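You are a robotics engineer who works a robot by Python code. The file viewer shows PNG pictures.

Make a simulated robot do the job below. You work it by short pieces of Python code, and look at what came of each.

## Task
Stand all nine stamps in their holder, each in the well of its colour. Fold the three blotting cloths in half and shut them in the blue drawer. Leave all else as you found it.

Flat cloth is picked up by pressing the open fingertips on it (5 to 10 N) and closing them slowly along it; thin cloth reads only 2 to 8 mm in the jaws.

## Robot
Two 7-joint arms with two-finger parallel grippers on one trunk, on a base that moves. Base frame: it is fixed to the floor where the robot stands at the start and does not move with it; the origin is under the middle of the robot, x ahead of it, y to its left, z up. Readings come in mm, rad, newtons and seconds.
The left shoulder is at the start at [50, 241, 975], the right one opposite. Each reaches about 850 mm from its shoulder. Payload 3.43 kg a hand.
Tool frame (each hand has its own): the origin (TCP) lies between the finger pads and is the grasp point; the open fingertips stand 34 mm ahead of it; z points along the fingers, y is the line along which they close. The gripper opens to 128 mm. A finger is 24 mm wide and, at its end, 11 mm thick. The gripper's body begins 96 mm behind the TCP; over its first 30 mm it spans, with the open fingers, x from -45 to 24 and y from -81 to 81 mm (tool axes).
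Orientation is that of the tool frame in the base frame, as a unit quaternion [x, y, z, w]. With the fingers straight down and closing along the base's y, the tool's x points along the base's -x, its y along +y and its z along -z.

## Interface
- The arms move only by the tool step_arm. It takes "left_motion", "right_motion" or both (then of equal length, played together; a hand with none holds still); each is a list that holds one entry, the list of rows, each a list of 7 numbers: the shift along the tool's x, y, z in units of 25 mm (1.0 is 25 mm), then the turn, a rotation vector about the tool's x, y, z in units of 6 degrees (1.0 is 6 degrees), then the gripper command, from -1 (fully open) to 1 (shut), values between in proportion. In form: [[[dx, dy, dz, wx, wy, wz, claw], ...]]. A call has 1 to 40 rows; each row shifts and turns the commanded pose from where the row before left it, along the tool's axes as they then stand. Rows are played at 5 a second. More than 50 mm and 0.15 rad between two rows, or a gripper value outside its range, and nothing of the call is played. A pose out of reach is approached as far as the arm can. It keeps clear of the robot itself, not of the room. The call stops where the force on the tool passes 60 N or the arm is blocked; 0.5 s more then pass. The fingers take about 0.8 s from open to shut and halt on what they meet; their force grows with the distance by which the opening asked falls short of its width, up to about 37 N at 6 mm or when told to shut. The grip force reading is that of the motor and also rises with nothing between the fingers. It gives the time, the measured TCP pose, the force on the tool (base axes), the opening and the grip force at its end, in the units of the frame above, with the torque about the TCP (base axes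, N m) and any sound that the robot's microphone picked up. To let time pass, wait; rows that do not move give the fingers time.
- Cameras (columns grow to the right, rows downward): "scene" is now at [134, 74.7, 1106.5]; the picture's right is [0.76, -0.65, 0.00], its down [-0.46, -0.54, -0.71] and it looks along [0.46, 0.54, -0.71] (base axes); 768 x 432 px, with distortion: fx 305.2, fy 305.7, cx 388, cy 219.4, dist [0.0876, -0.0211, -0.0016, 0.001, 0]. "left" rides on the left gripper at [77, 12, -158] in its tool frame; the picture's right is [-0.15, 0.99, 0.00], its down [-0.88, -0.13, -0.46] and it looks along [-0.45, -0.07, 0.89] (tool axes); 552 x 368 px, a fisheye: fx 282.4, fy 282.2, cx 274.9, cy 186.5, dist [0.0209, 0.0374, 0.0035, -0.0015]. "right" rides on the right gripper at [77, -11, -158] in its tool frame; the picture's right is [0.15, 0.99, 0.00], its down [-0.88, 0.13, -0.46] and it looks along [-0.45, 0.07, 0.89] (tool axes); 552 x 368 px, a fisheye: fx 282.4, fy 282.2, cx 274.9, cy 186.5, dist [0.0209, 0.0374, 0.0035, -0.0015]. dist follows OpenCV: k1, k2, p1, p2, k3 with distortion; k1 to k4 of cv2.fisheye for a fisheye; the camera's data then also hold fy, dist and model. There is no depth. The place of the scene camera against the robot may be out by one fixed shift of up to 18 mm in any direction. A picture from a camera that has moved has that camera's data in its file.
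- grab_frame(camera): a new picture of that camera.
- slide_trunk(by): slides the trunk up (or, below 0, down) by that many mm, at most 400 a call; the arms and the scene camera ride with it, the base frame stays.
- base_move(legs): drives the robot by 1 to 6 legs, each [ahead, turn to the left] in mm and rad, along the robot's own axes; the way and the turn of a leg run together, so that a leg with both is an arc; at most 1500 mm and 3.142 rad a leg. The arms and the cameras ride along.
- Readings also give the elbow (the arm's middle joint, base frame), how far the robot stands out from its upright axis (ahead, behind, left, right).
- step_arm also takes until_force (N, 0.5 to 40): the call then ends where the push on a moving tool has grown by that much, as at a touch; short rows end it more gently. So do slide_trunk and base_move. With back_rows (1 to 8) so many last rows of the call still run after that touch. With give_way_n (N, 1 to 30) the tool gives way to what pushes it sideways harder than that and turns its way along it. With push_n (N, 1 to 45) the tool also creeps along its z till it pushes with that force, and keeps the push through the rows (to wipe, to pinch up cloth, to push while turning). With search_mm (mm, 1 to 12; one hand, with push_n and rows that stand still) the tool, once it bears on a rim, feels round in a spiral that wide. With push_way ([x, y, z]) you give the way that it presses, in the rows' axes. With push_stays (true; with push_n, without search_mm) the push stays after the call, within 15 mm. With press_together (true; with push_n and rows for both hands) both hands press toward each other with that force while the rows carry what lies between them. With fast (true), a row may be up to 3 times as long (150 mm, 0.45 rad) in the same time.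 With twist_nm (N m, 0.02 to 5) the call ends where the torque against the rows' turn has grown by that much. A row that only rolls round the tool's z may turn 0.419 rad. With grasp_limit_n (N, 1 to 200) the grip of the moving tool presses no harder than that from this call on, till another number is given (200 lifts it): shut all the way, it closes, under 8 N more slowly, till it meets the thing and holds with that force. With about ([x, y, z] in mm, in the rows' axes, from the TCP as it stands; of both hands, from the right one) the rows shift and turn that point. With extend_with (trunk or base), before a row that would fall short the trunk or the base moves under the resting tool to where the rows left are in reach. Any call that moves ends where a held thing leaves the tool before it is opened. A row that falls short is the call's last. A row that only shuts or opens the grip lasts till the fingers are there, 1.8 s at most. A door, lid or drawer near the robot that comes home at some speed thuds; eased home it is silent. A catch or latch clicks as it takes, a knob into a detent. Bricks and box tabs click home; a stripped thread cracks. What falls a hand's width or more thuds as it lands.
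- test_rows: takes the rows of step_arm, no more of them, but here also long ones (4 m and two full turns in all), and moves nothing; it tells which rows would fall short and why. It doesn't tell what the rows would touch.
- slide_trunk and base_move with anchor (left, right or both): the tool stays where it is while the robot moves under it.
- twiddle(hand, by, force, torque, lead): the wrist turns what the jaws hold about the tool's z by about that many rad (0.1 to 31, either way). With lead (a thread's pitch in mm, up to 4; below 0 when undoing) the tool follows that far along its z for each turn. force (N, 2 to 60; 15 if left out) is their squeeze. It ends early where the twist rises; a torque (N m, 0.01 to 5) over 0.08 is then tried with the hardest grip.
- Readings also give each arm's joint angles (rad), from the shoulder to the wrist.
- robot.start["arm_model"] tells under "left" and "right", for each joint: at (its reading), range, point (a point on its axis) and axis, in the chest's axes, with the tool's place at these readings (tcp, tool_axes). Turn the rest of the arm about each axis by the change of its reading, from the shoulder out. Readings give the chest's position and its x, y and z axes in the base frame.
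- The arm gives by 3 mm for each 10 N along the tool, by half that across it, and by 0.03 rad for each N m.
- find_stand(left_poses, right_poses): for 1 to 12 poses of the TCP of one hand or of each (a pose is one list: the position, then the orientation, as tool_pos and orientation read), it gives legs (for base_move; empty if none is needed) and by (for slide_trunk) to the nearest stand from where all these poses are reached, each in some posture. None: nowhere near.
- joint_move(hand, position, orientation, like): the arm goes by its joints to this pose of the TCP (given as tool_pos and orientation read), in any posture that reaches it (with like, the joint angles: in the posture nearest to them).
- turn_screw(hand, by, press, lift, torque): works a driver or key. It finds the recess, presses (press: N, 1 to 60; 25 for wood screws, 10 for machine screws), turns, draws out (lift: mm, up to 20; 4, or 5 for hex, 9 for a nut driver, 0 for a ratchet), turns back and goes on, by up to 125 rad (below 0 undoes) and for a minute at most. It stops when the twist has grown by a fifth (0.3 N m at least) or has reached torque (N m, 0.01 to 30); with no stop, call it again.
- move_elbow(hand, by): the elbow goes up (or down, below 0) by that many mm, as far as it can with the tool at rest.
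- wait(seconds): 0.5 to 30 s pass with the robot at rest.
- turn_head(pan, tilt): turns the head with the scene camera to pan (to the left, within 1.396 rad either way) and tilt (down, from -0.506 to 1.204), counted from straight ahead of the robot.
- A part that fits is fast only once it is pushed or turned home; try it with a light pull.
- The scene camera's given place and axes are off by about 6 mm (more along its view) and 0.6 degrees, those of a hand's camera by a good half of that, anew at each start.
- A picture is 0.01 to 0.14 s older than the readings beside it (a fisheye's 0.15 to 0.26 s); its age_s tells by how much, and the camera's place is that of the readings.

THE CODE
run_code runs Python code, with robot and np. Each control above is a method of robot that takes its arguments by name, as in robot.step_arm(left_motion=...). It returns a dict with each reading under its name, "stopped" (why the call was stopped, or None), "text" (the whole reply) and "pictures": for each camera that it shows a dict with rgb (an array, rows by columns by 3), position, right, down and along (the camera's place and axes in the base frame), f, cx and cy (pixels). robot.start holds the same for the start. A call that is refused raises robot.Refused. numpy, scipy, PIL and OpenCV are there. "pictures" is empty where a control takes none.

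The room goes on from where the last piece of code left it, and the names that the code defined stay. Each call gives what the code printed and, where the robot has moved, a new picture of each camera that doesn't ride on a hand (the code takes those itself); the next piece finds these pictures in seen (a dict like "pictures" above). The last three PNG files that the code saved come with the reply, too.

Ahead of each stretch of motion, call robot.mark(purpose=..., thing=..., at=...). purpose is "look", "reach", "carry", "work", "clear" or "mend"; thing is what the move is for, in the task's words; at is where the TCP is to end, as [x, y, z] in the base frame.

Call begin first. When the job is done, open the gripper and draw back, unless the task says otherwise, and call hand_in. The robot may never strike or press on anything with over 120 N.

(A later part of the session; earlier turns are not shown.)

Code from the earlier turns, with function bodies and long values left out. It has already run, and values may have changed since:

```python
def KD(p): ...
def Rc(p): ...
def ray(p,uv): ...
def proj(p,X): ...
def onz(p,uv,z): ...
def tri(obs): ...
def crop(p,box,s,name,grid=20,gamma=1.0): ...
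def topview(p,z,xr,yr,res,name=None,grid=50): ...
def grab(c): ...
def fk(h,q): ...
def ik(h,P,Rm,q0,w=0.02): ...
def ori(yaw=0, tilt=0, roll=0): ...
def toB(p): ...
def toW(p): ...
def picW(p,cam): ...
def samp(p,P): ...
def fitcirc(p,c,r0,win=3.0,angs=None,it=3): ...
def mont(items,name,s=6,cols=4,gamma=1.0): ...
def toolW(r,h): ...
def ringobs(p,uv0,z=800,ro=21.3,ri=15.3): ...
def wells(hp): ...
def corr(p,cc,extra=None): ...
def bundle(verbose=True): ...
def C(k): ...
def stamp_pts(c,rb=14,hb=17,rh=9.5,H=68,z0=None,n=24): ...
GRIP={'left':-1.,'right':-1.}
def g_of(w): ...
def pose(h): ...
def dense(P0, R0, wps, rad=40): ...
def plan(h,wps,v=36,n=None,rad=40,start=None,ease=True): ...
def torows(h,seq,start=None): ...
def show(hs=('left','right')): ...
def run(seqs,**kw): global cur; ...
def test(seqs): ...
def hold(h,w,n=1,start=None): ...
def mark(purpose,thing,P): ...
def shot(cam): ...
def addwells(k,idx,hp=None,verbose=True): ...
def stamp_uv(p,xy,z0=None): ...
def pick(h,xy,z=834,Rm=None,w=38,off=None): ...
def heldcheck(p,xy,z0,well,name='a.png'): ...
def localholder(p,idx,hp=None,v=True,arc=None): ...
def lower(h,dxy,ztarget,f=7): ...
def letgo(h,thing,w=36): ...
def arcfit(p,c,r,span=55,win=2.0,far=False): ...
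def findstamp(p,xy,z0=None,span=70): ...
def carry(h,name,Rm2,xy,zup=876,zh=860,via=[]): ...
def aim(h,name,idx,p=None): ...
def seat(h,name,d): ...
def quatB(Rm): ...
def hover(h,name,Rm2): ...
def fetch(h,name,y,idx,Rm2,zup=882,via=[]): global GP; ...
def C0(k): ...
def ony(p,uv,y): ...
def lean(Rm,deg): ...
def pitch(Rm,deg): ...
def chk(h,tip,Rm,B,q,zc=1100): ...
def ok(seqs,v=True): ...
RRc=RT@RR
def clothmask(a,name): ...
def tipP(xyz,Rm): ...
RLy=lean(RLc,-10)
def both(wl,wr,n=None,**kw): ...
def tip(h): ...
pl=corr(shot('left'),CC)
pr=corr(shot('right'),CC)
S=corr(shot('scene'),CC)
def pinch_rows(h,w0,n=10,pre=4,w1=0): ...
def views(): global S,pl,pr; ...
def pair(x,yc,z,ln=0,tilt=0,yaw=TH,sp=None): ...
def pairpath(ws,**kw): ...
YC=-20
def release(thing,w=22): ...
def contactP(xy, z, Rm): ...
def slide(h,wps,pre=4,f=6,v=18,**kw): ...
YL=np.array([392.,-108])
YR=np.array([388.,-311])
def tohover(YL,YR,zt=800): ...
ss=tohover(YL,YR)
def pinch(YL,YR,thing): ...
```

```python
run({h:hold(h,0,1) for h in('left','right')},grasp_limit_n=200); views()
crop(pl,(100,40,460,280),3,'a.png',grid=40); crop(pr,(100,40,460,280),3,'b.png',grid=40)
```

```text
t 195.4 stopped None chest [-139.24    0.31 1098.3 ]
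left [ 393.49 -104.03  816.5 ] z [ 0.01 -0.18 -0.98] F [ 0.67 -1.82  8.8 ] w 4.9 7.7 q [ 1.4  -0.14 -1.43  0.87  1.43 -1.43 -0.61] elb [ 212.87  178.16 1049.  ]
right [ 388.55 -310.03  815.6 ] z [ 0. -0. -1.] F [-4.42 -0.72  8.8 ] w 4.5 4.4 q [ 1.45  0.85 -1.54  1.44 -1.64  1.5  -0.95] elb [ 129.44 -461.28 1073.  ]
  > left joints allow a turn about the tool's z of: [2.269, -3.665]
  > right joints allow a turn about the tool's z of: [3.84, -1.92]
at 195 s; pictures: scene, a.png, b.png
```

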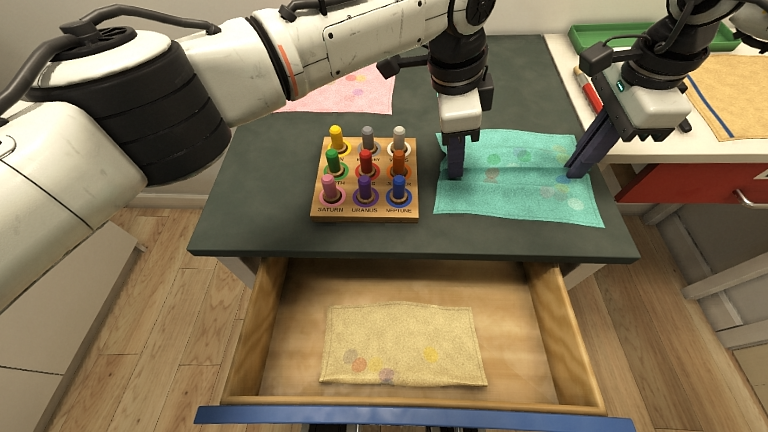

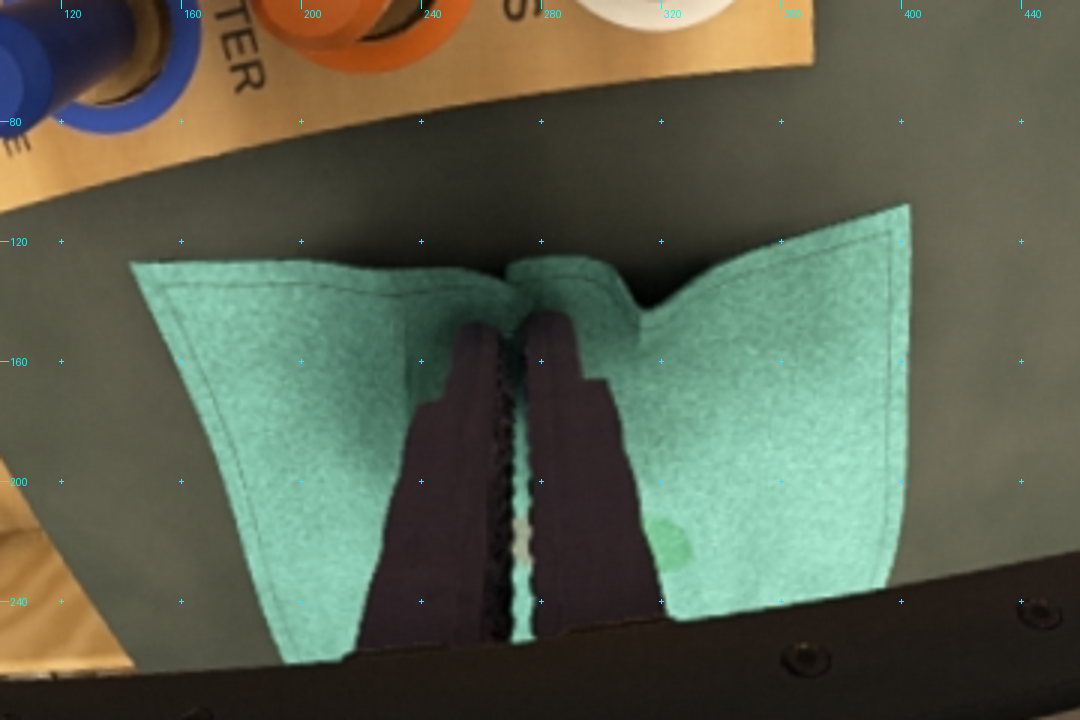

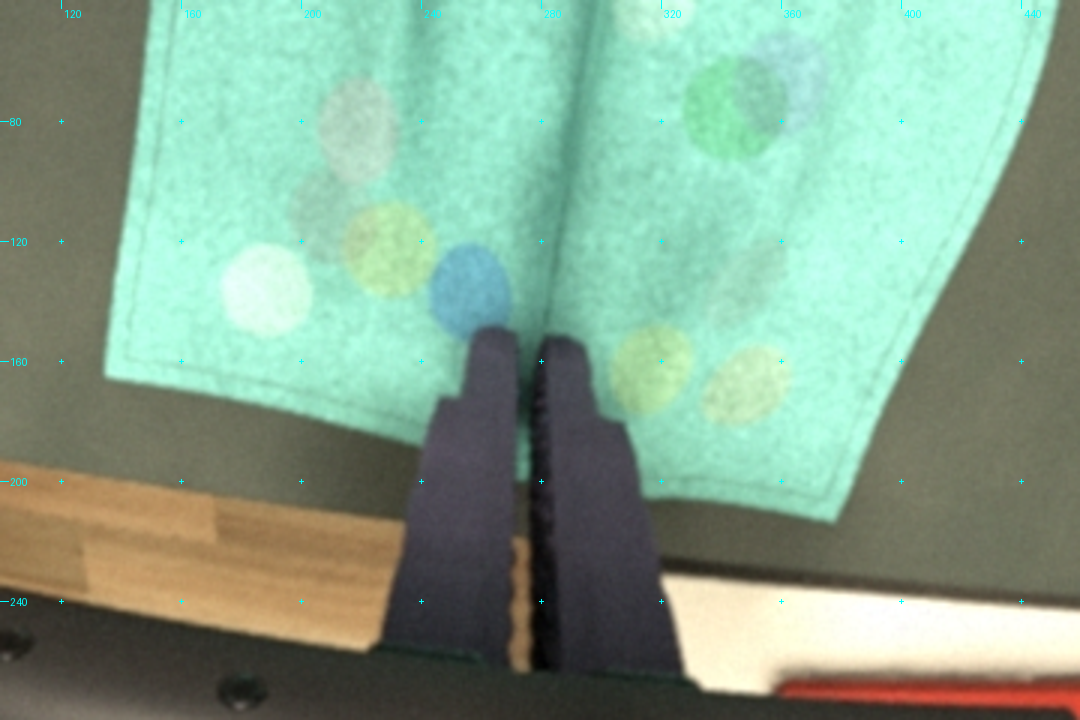

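```python
ss={}
for h in('left','right'):
    P,Rm=pose(h); ss[h]=[(P+[0,0,dz],Rm,1.0) for dz in(3,6,10,17,28,38)]
run(ss); views()
crop(pl,(100,40,460,280),3,'a.png',grid=40); crop(pr,(100,40,460,280),3,'b.png',grid=40); crop(S,(410,100,650,270),5,'c.png')
```

```text
t 197.0 stopped None chest [-138.1    -0.09 1098.2 ]
left [ 394.14 -103.89  849.  ] z [ 0.   -0.18 -0.98] F [-0.65 -2.52 -2.  ] w 2.1 36.4 q [ 1.45 -0.13 -1.4   0.88  1.45 -1.49 -0.59] elb [ 215.31  179.59 1065.  ]
right [ 388.6  -310.25  849.8 ] z [ 0.  0. -1.] F [-2.59  1.18  0.  ] w 2.4 36.9 q [ 1.51  0.86 -1.51  1.46 -1.61  1.57 -0.95] elb [ 128.94 -463.22 1086.  ]
  > left joints allow a turn about the tool's z of: [2.269, -3.665]
  > right joints allow a turn about the tool's z of: [3.84, -1.92]
at 197 s; pictures: scene, a.png, b.png, c.png
```

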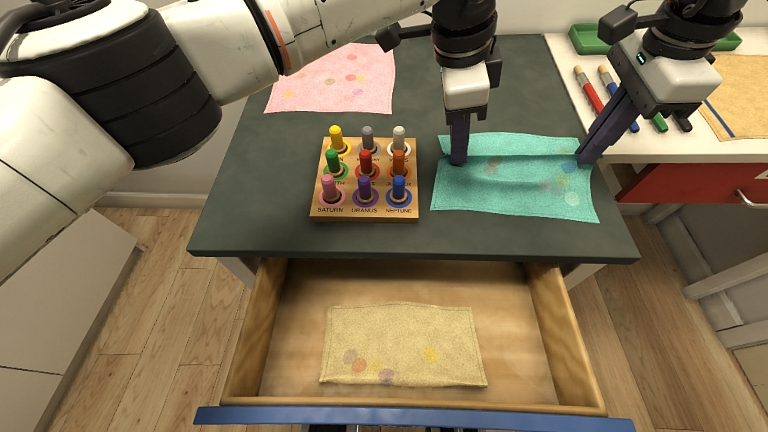

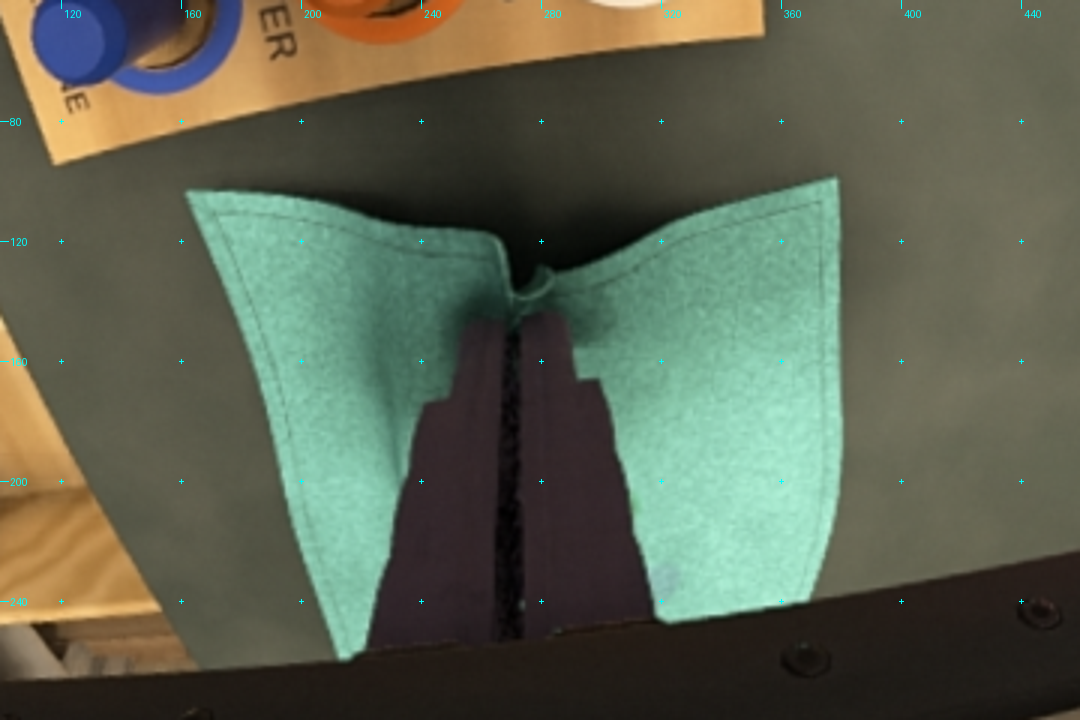

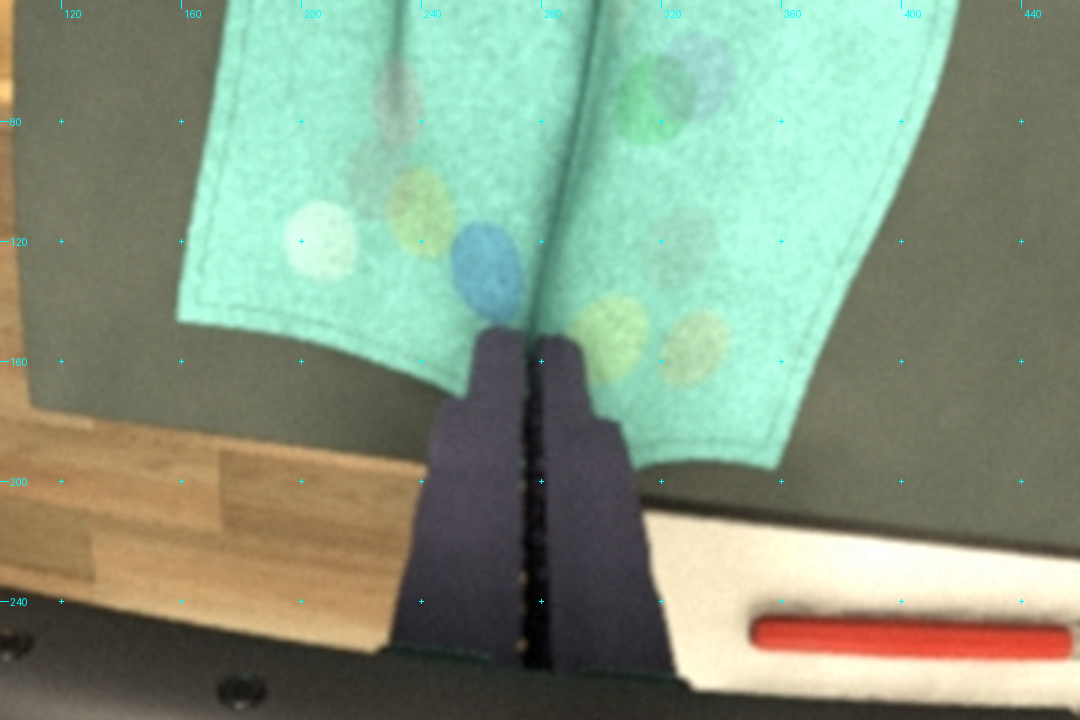

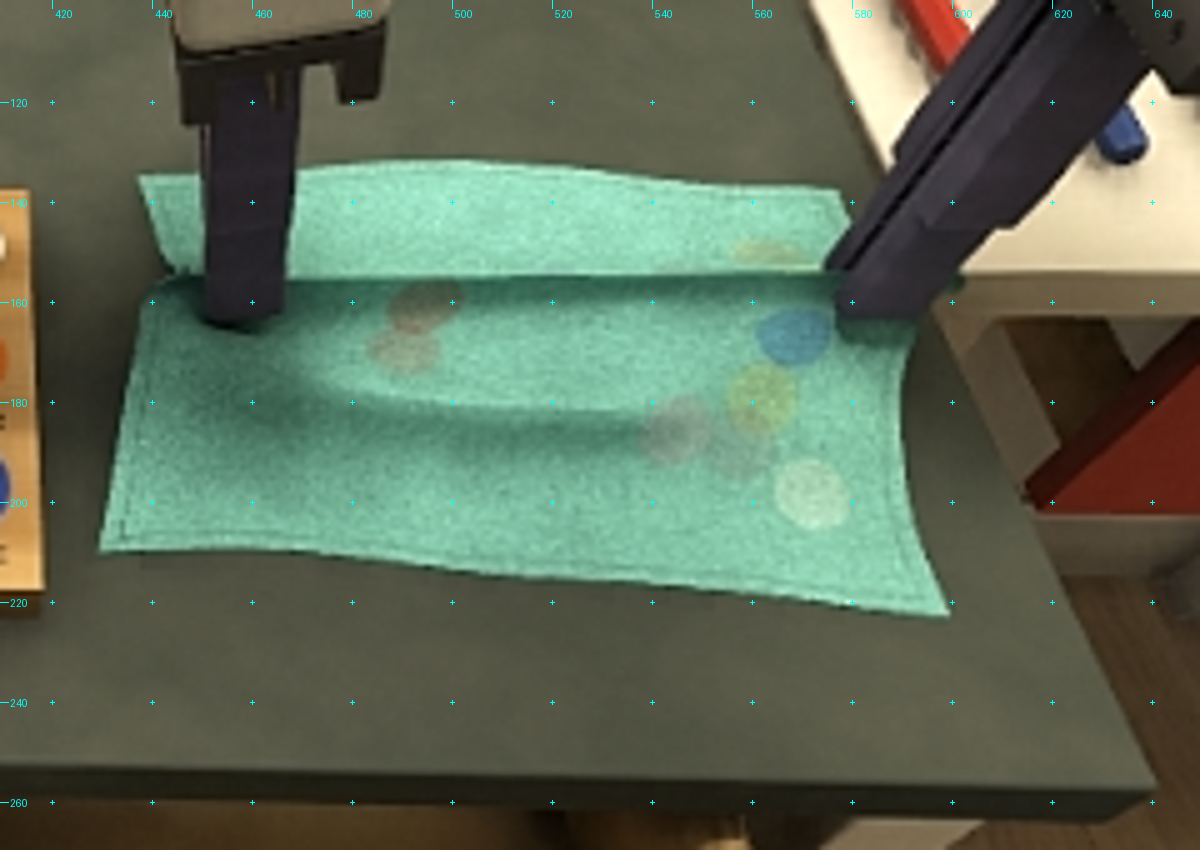

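```python
tl,tr=tip('left'),tip('right'); SP=np.linalg.norm((tl-tr)[:2]); c=(tl+tr)/2; print(SP,c)
ss=pairpath([(c[0],c[1],860,-10),(c[0]-25,c[1],916,-12),(300,c[1],916,-12)],v=22,rad=30)
if ok(ss):
    mark('work','green blotting cloth',[300,c[1]+100,950]); run(ss); print(tip('left'),tip('right'))
views()
crop(pl,(140,20,420,220),4,'a.png',grid=40); crop(pr,(140,0,420,200),4,'b.png',grid=40); crop(S,(410,80,768,300),4,'c.png')
```

```text
200.30098894645033 [ 391.47 -210.06  815.67]
every row is in reach
t 199.6 stopped None chest [-138.01   -0.12 1097.6 ]
left [ 302.42 -102.73  949.2 ] z [-0.   -0.21 -0.98] F [-0.52 -1.21 -0.4 ] w 2.1 37.2 q [ 1.56  0.01 -1.29  1.38  1.55 -1.65 -0.23] elb [ 222.68  224.17 1099.  ]
right [ 298.03 -310.22  949.4 ] z [-0.  0. -1.] F [-3.36  0.97  1.  ] w 2.4 37.0 q [ 1.67  1.07 -1.42  1.84 -1.46  1.79 -0.76] elb [  77.21 -503.57 1117.  ]
  > left joints allow a turn about the tool's z of: [2.618, -3.142]
  > right joints allow a turn about the tool's z of: [3.665, -2.094]
[ 302.31 -109.77  915.94] [ 297.95 -310.11  915.4 ]
at 201 s; pictures: scene, a.png, b.png, c.png
```

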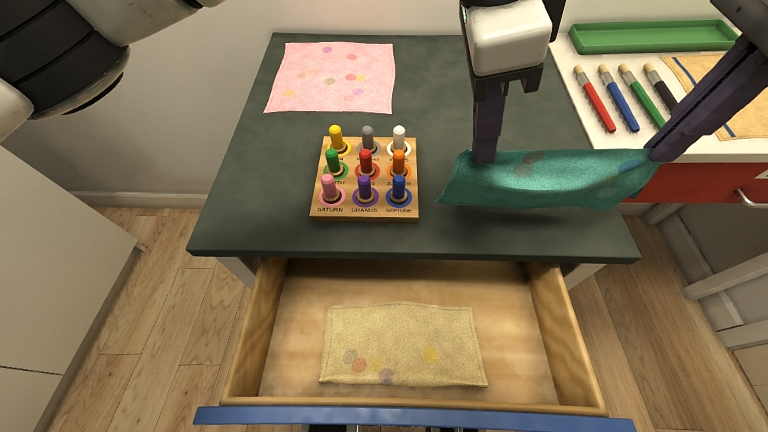

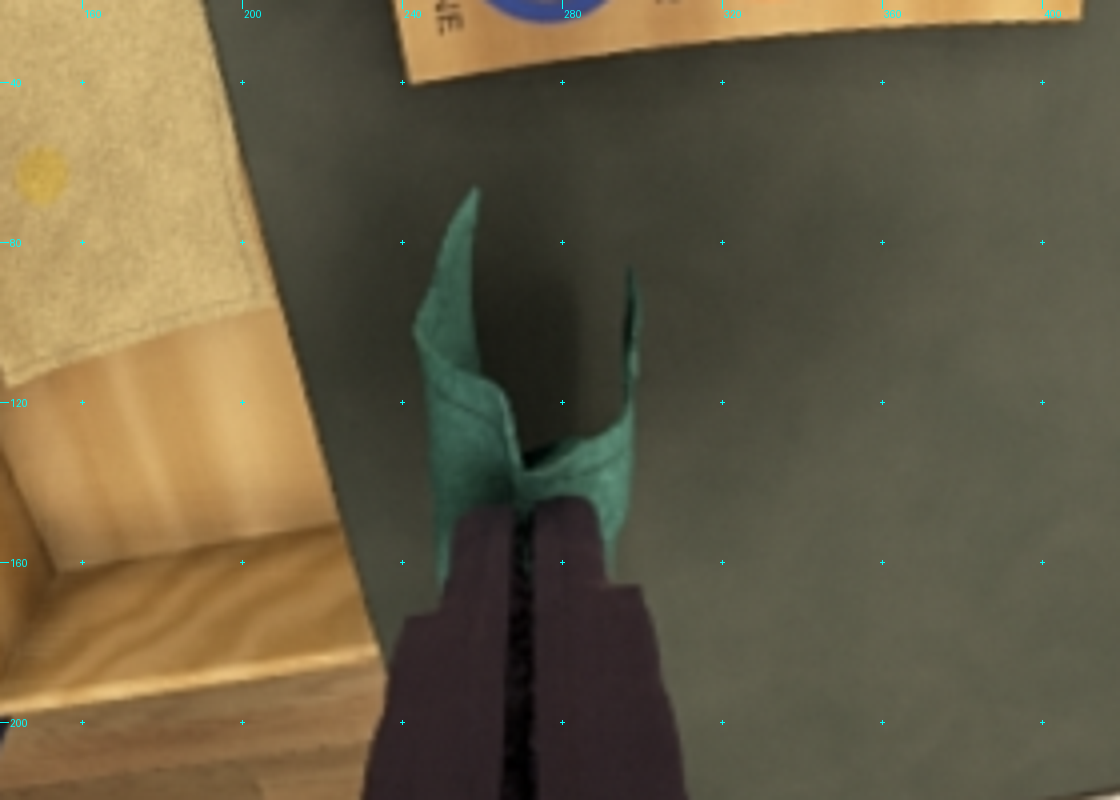

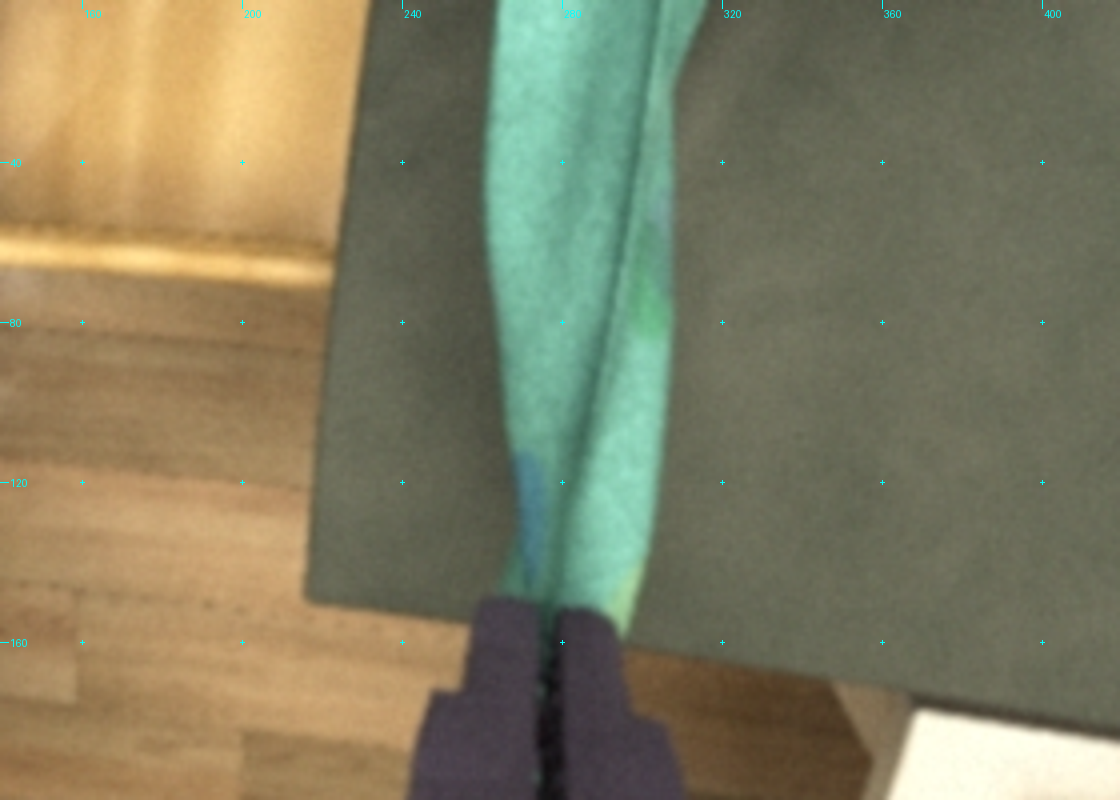

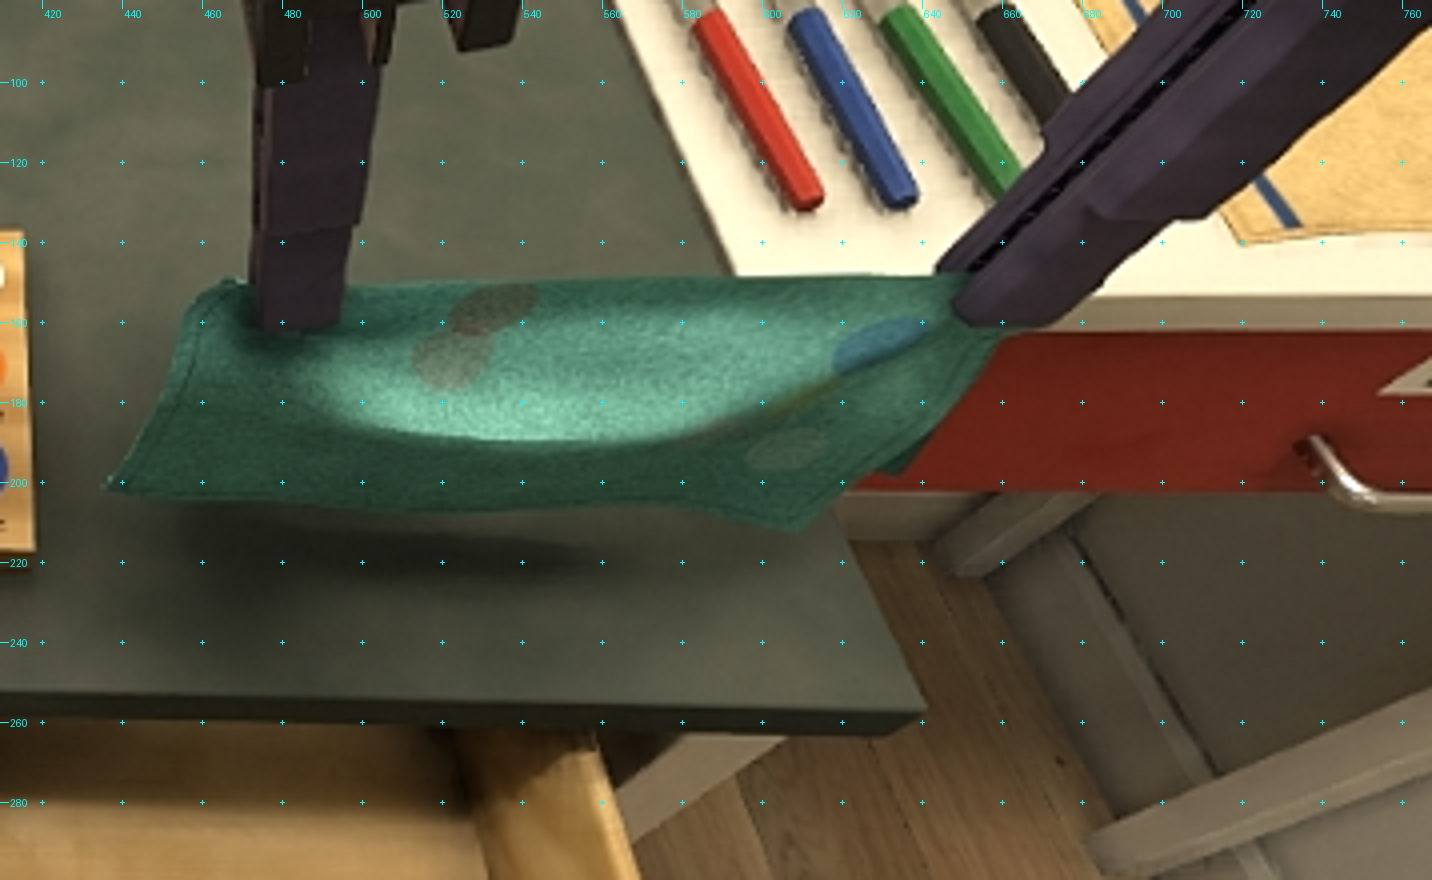

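```python
def onx(p,uv,x):
    d=ray(p,uv); o=p['position']; return o+d*(x-o[0])/d[0]
print('near-left',tri([(pl,(258.7,66.5)),(S,(435,201.5))]))
for z in(795,805,815,825): print(z,'far-left',onz(pl,(297,86.5),z),'near-right',onz(S,(608,212),z),'far-right',onz(S,(634,197),z))
print('ridge ends',onx(S,(466,149.5),302),onx(S,(672,156),297))
crop(S,(580,120,720,230),8,'c.png',gamma=.6); crop(pr,(200,100,380,280),5,'b.png',gamma=.6)
```

```text
near-left (array([298.68, -64.8 , 822.59]), [array([-0.4, -1.4]), array([ 0.9, -0.2])])
795 far-left [ 333.34 -102.64  795.  ] near-right [ 295.14 -326.16  795.  ] far-right [ 322.55 -374.23  795.  ]
805 far-left [332.76 -99.08 805.  ] near-right [ 288.5  -317.84  805.  ] far-right [ 315.22 -364.71  805.  ]
815 far-left [332.17 -95.52 815.  ] near-right [ 281.85 -309.52  815.  ] far-right [ 307.89 -355.19  815.  ]
825 far-left [331.58 -91.96 825.  ] near-right [ 275.2 -301.2  825. ] far-right [ 300.56 -345.67  825.  ]
ridge ends [302.   -88.14 924.41] [ 297.   -330.34  910.76]
at 201 s; pictures: c.png, b.png
```

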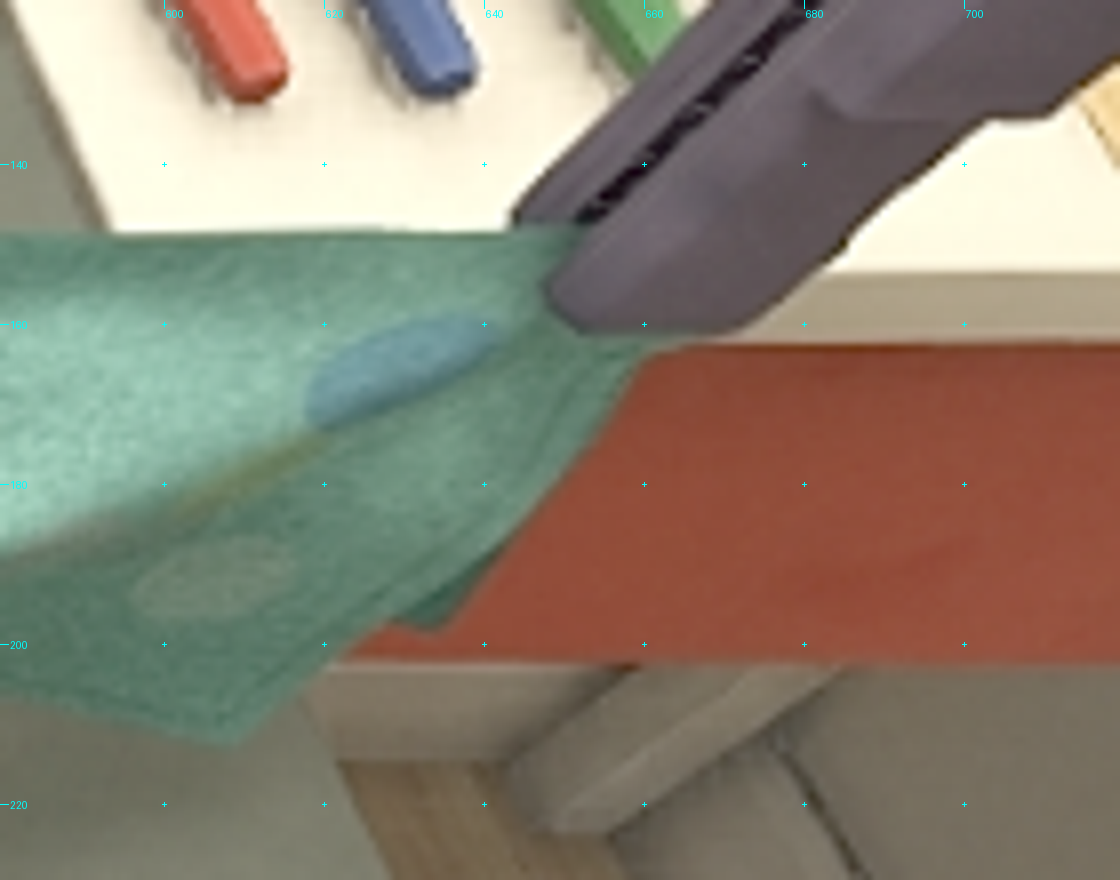

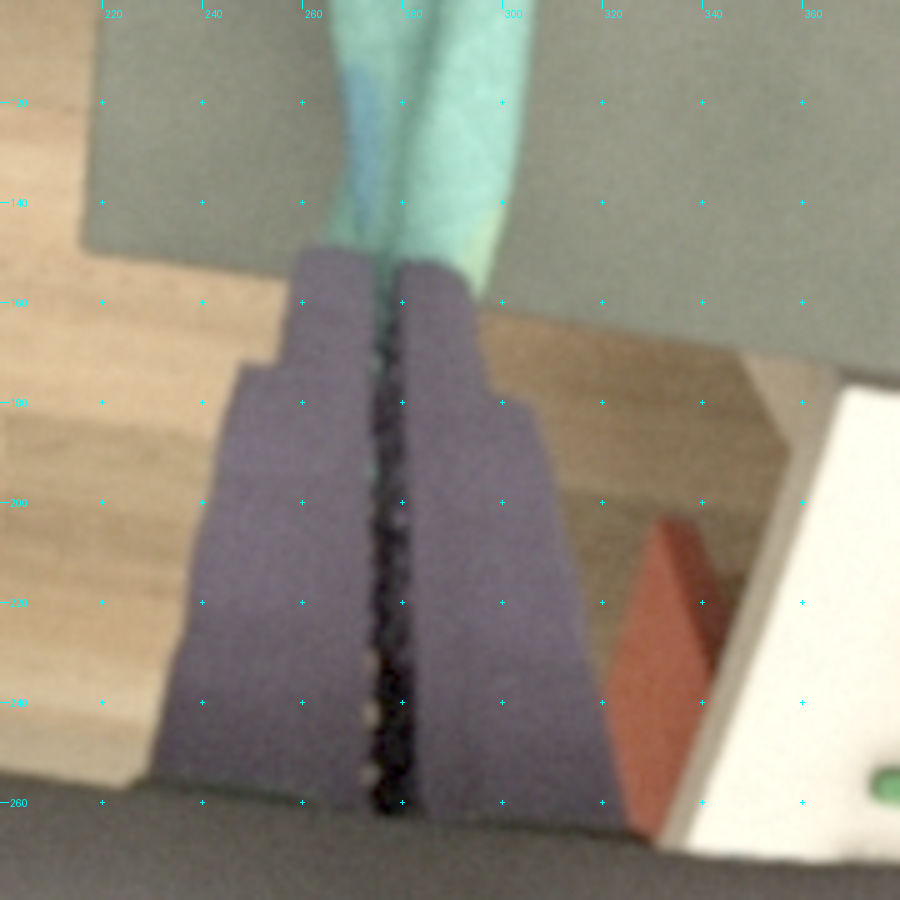

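```python
SP=199.
ss=pairpath([(225,-190,910,-10),(212,YC-15,895,-10),(212,YC,782,-10)],v=28,rad=45)
s2=[pair(*w) for w in [(207,YC,765,-10),(160,YC+1,730,-10),(93,YC+3,665,-10,-5)]]
lay={h:plan(h,[p[i] for p in s2],n=15,start=ss[h][-1][:2],rad=25) for i,h in enumerate(('left','right'))}
if ok({h:ss[h]+lay[h] for h in ss}):
    mark('carry','green blotting cloth',[95,YC+100,695]); run(ss); print(tip('left'),tip('right'))
views()
crop(pl,(140,20,420,220),4,'a.png',grid=40,gamma=.7); crop(pr,(140,0,420,200),4,'b.png',grid=40,gamma=.7); crop(S,(260,220,560,400),4,'c.png')
```

```text
every row is in reach
t 204.3 stopped None chest [-138.1    -0.09 1097.  ]
left [215.23  85.63 815.4 ] z [-0.   -0.17 -0.98] F [-1.17 -1.35 -1.  ] w 2.1 36.9 q [ 1.24  0.68 -1.39  2.14  1.37 -1.51 -0.17] elb [ 154.31  419.45 1018.  ]
right [ 210.03 -119.79  815.9 ] z [ 0.  0. -1.] F [-1.32  1.68  1.  ] w 2.4 37.4 q [ 1.48  0.67 -1.63  2.15 -1.7   1.51 -0.05] elb [ 166.64 -417.18 1071.  ]
  > left joints allow a turn about the tool's z of: [2.793, -3.316]
  > right joints allow a turn about the tool's z of: [3.142, -2.967]
[215.08  79.75 781.91] [ 210.08 -119.74  781.9 ]
at 205 s; pictures: scene, a.png, b.png, c.png
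```

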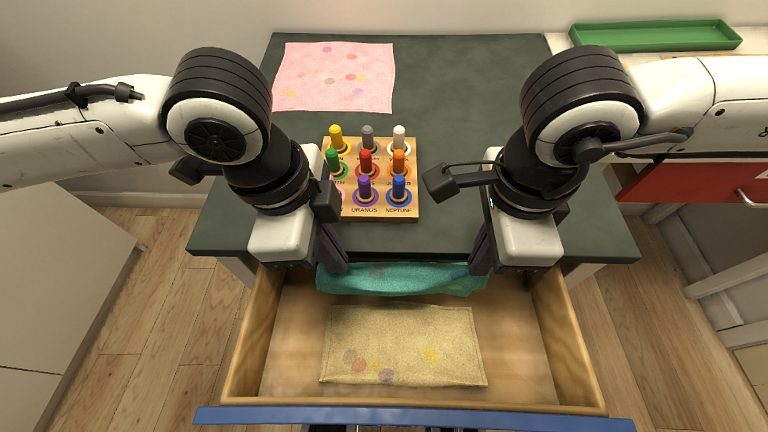

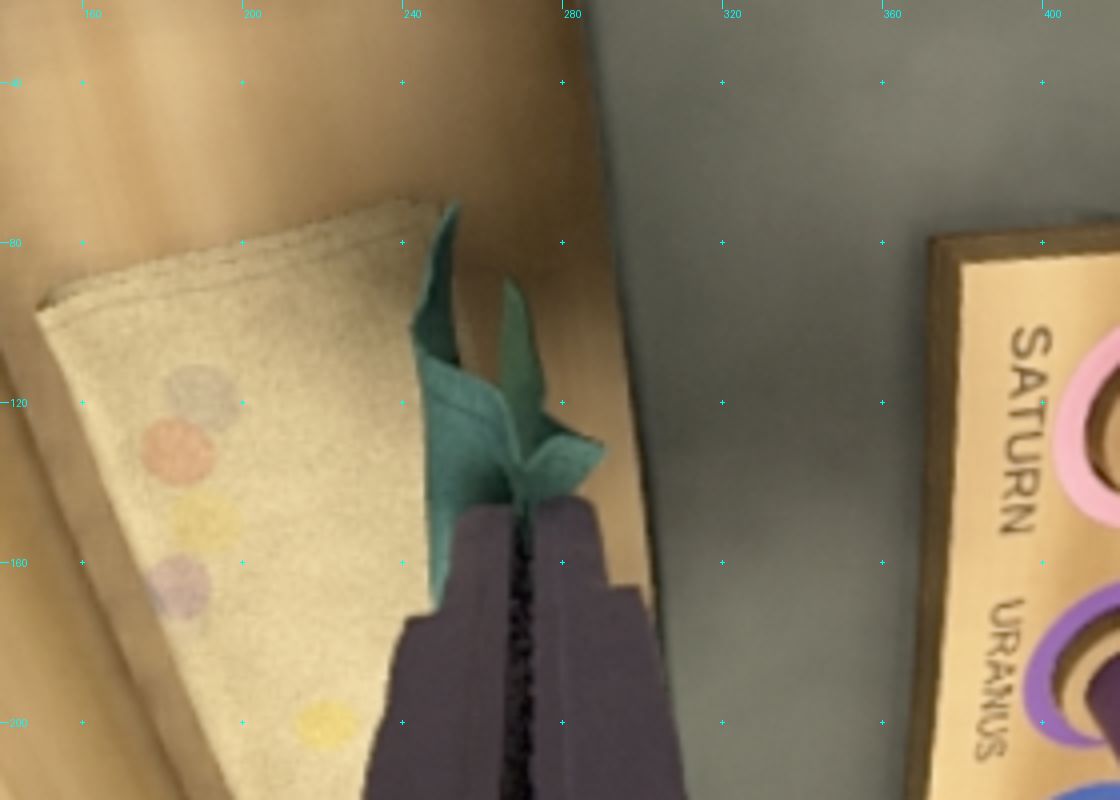

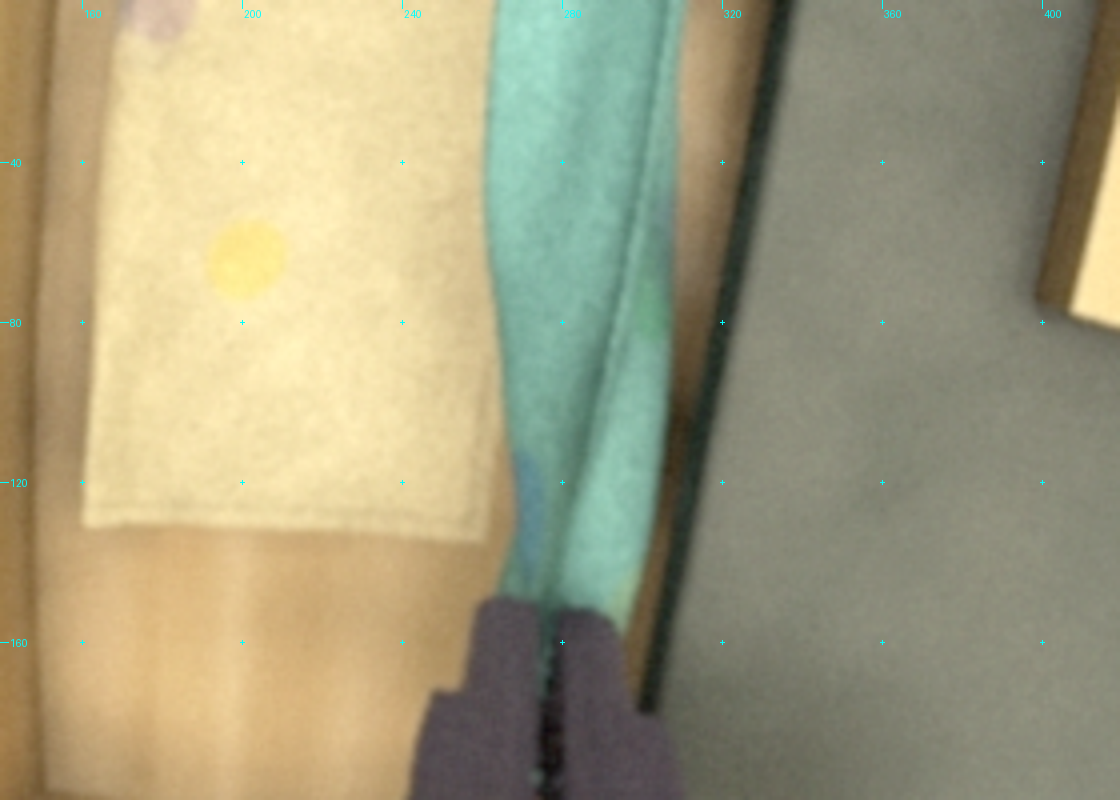

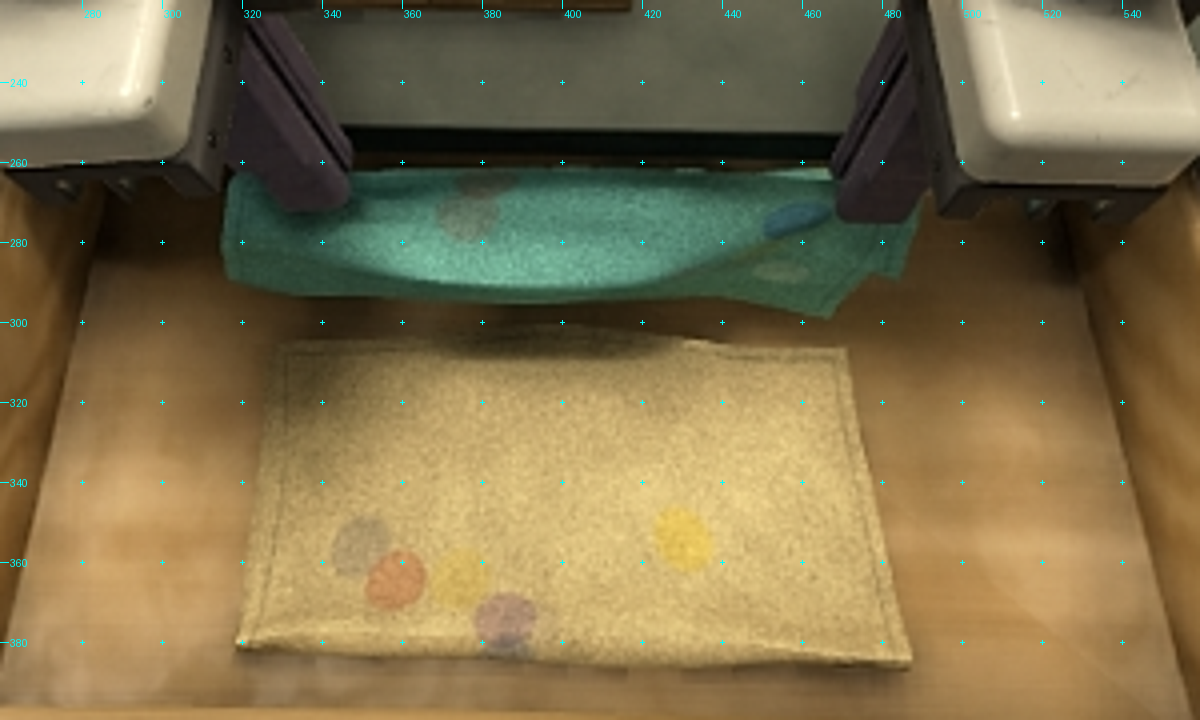

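```python
ss=pairpath([(210,YC,753,-10),(160,YC+1,722,-10),(93,YC+3,666,-10,-5)],v=14,rad=20)
if ok(ss):
    run(ss); print(tip('left'),tip('right'))
views()
crop(pl,(180,40,480,260),4,'a.png',grid=40,gamma=.8); crop(pr,(200,0,500,240),4,'b.png',grid=40,gamma=.8); crop(S,(260,260,560,420),4,'c.png')
```

```text
every row is in reach
t 209.1 stopped None chest [-138.03   -0.21 1098.1 ]
left [ 98.59  88.68 699.3 ] z [-0.09 -0.17 -0.98] F [ 1.95 -2.05  0.1 ] w 2.1 37.0 q [ 0.94  0.71 -1.61  2.29  0.99 -1.38 -0.  ] elb [110.96 427.54 950.  ]
right [  93.46 -116.86  699.4 ] z [-0.09  0.   -1.  ] F [-2.51  1.06 -0.8 ] w 2.4 36.9 q [ 1.19  0.63 -1.87  2.29 -2.07  1.39  0.2 ] elb [ 151.18 -409.06  995.  ]
  > left joints allow a turn about the tool's z of: [3.491, -3.665]
  > right joints allow a turn about the tool's z of: [3.316, -3.491]
[ 95.68  82.99 665.91] [  90.57 -116.74  665.52]
at 209 s; pictures: scene, a.png, b.png, c.png
```

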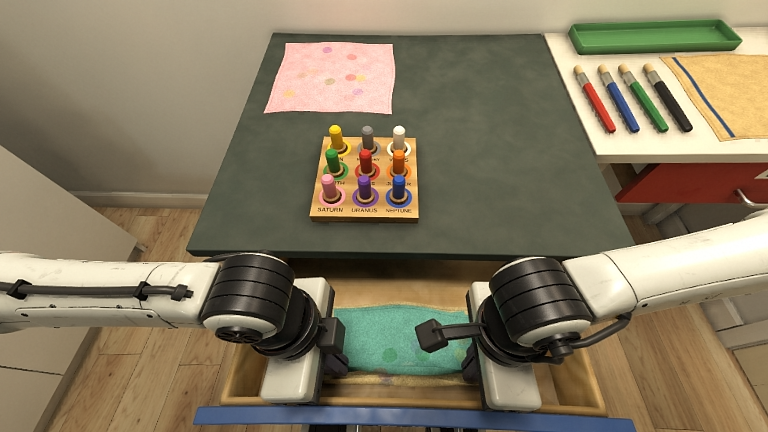

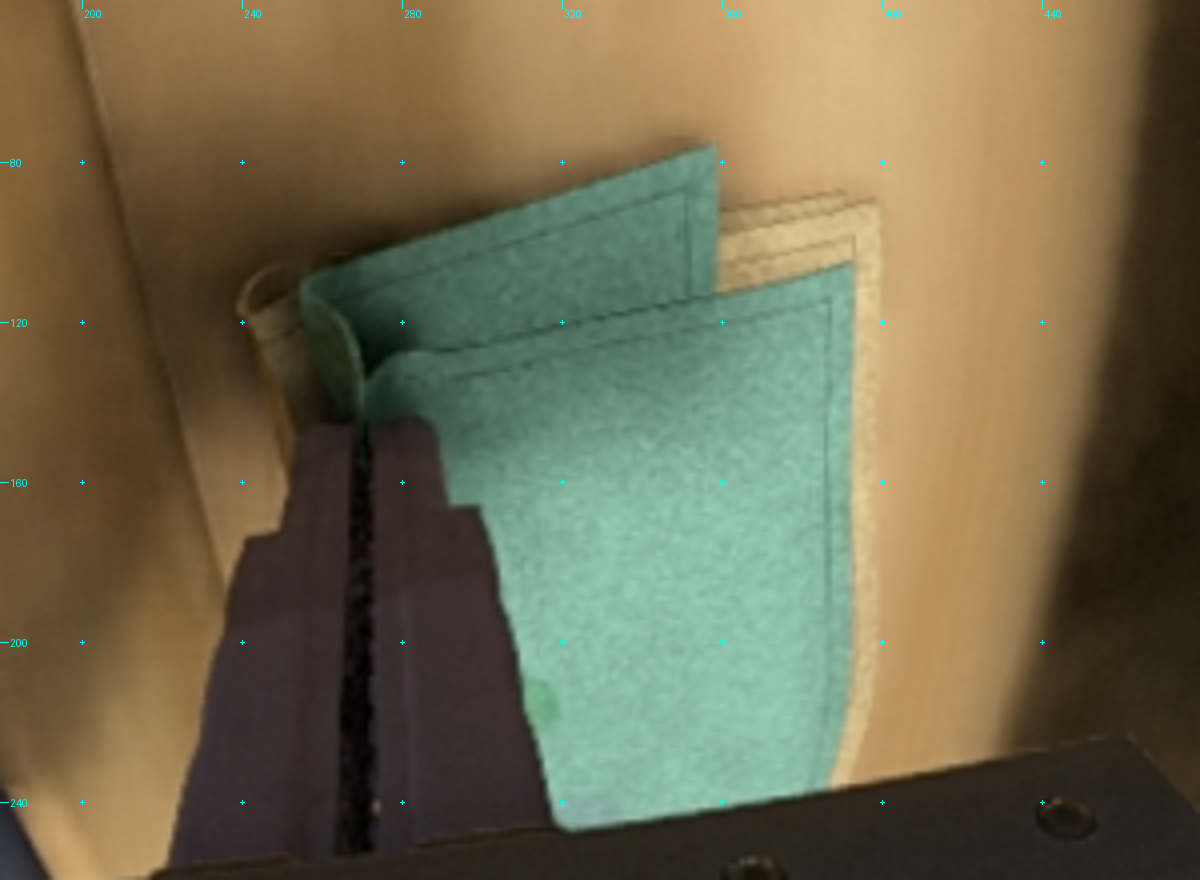

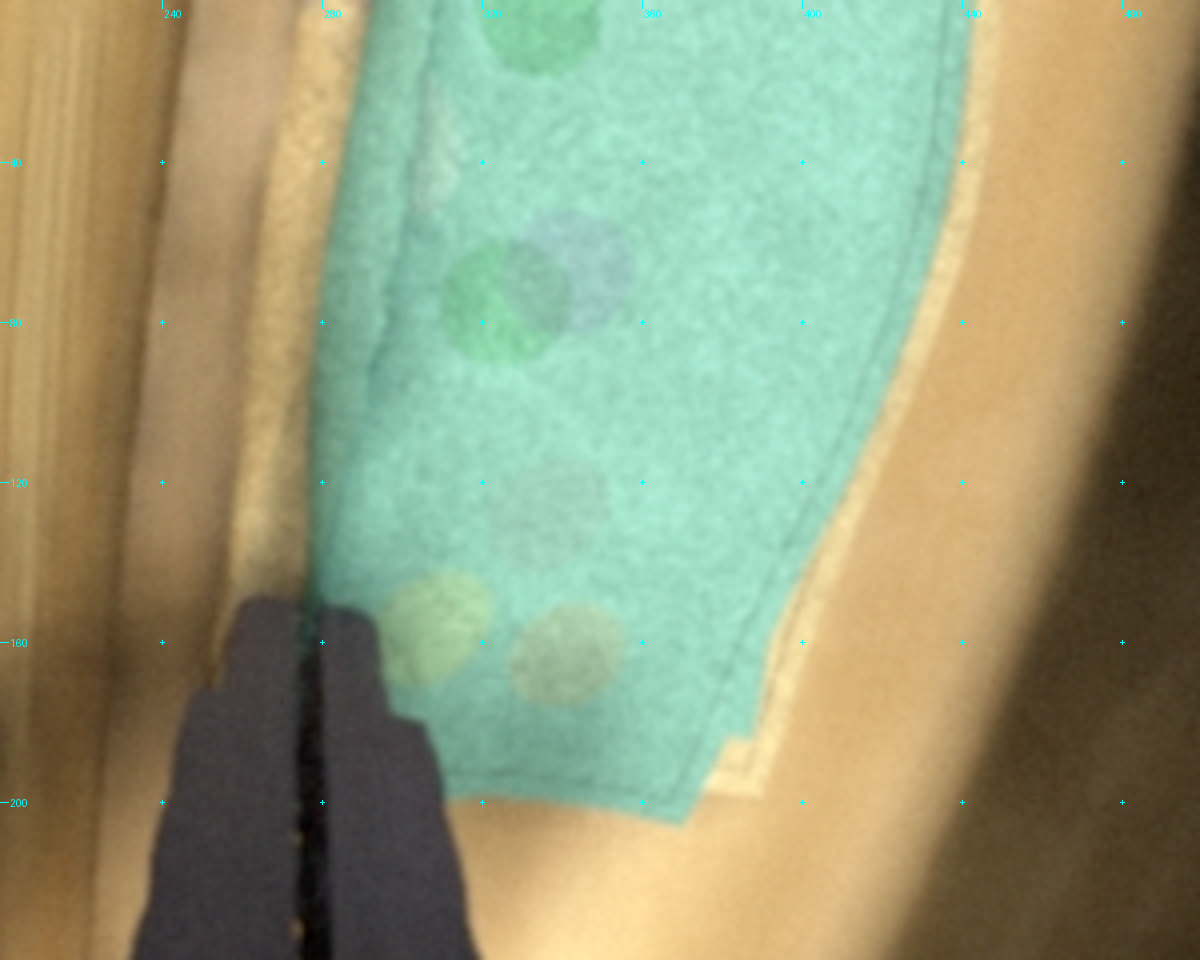

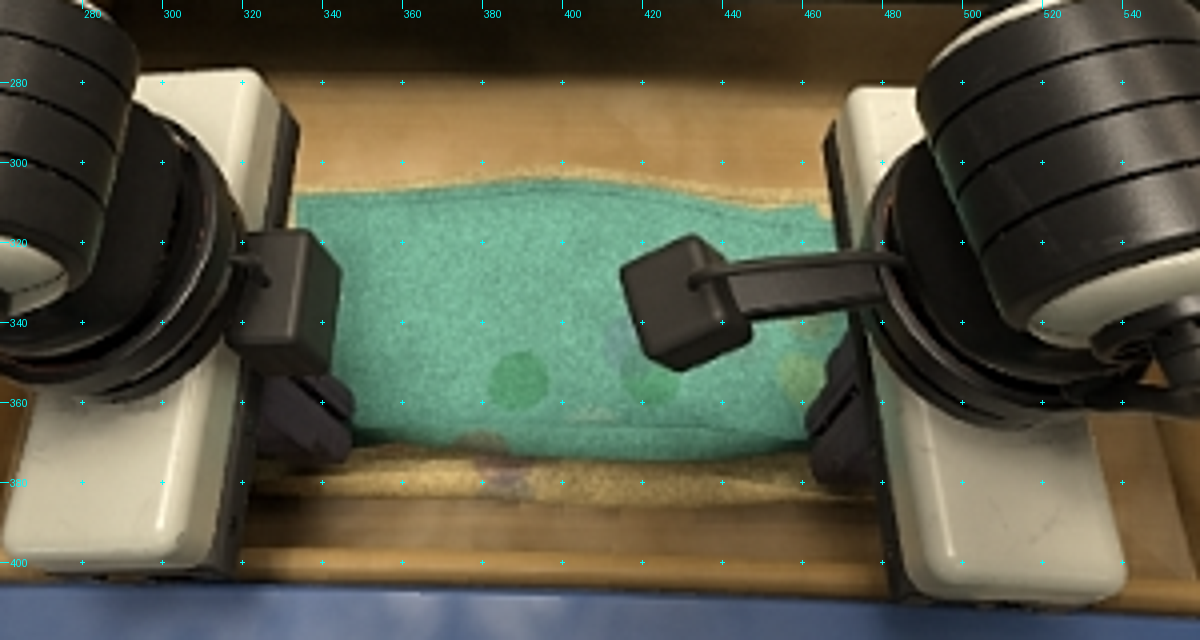

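```python
print('green top L',onz(pl,(392.7,105),649),tri([(pl,(392.7,105)),(S,(333.7,308.3))]))
print('green bottom L',onz(pl,(358,75.3),642))
print('yellow top L',onz(pl,(399,90),645),'yellow bottom L',onz(pl,(391,86.5),641))
print('green top R',onz(pr,(370.5,205.5),648),'green bottom R',onz(pr,(387.5,184),648),tri([(pr,(387.5,184)),(S,(463,310))]),'yellow R',onz(pr,(389.5,198),645))
topview(pl,647,(50,230),(20,160),0.2,'a.png',grid=20); topview(pr,647,(50,230),(-170,-30),0.2,'b.png',grid=20);
```

```text
green top L [188.65 106.56 649.  ] (array([190.73, 105.38, 646.39]), [array([ 1.5, -0. ]), array([0. , 0.7])])
green bottom L [164.44 129.32 642.  ]
yellow top L [194.72 116.57 645.  ] yellow bottom L [189.69 118.35 641.  ]
green top R [ 176.85 -148.57  648.  ] green bottom R [ 185.77 -125.88  648.  ] (array([ 186.51, -125.08,  648.49]), [array([ 1.2, -0.5]), array([0.4, 0.5])]) yellow R [ 193.07 -139.95  645.  ]
at 209 s; pictures: a.png, b.png
```

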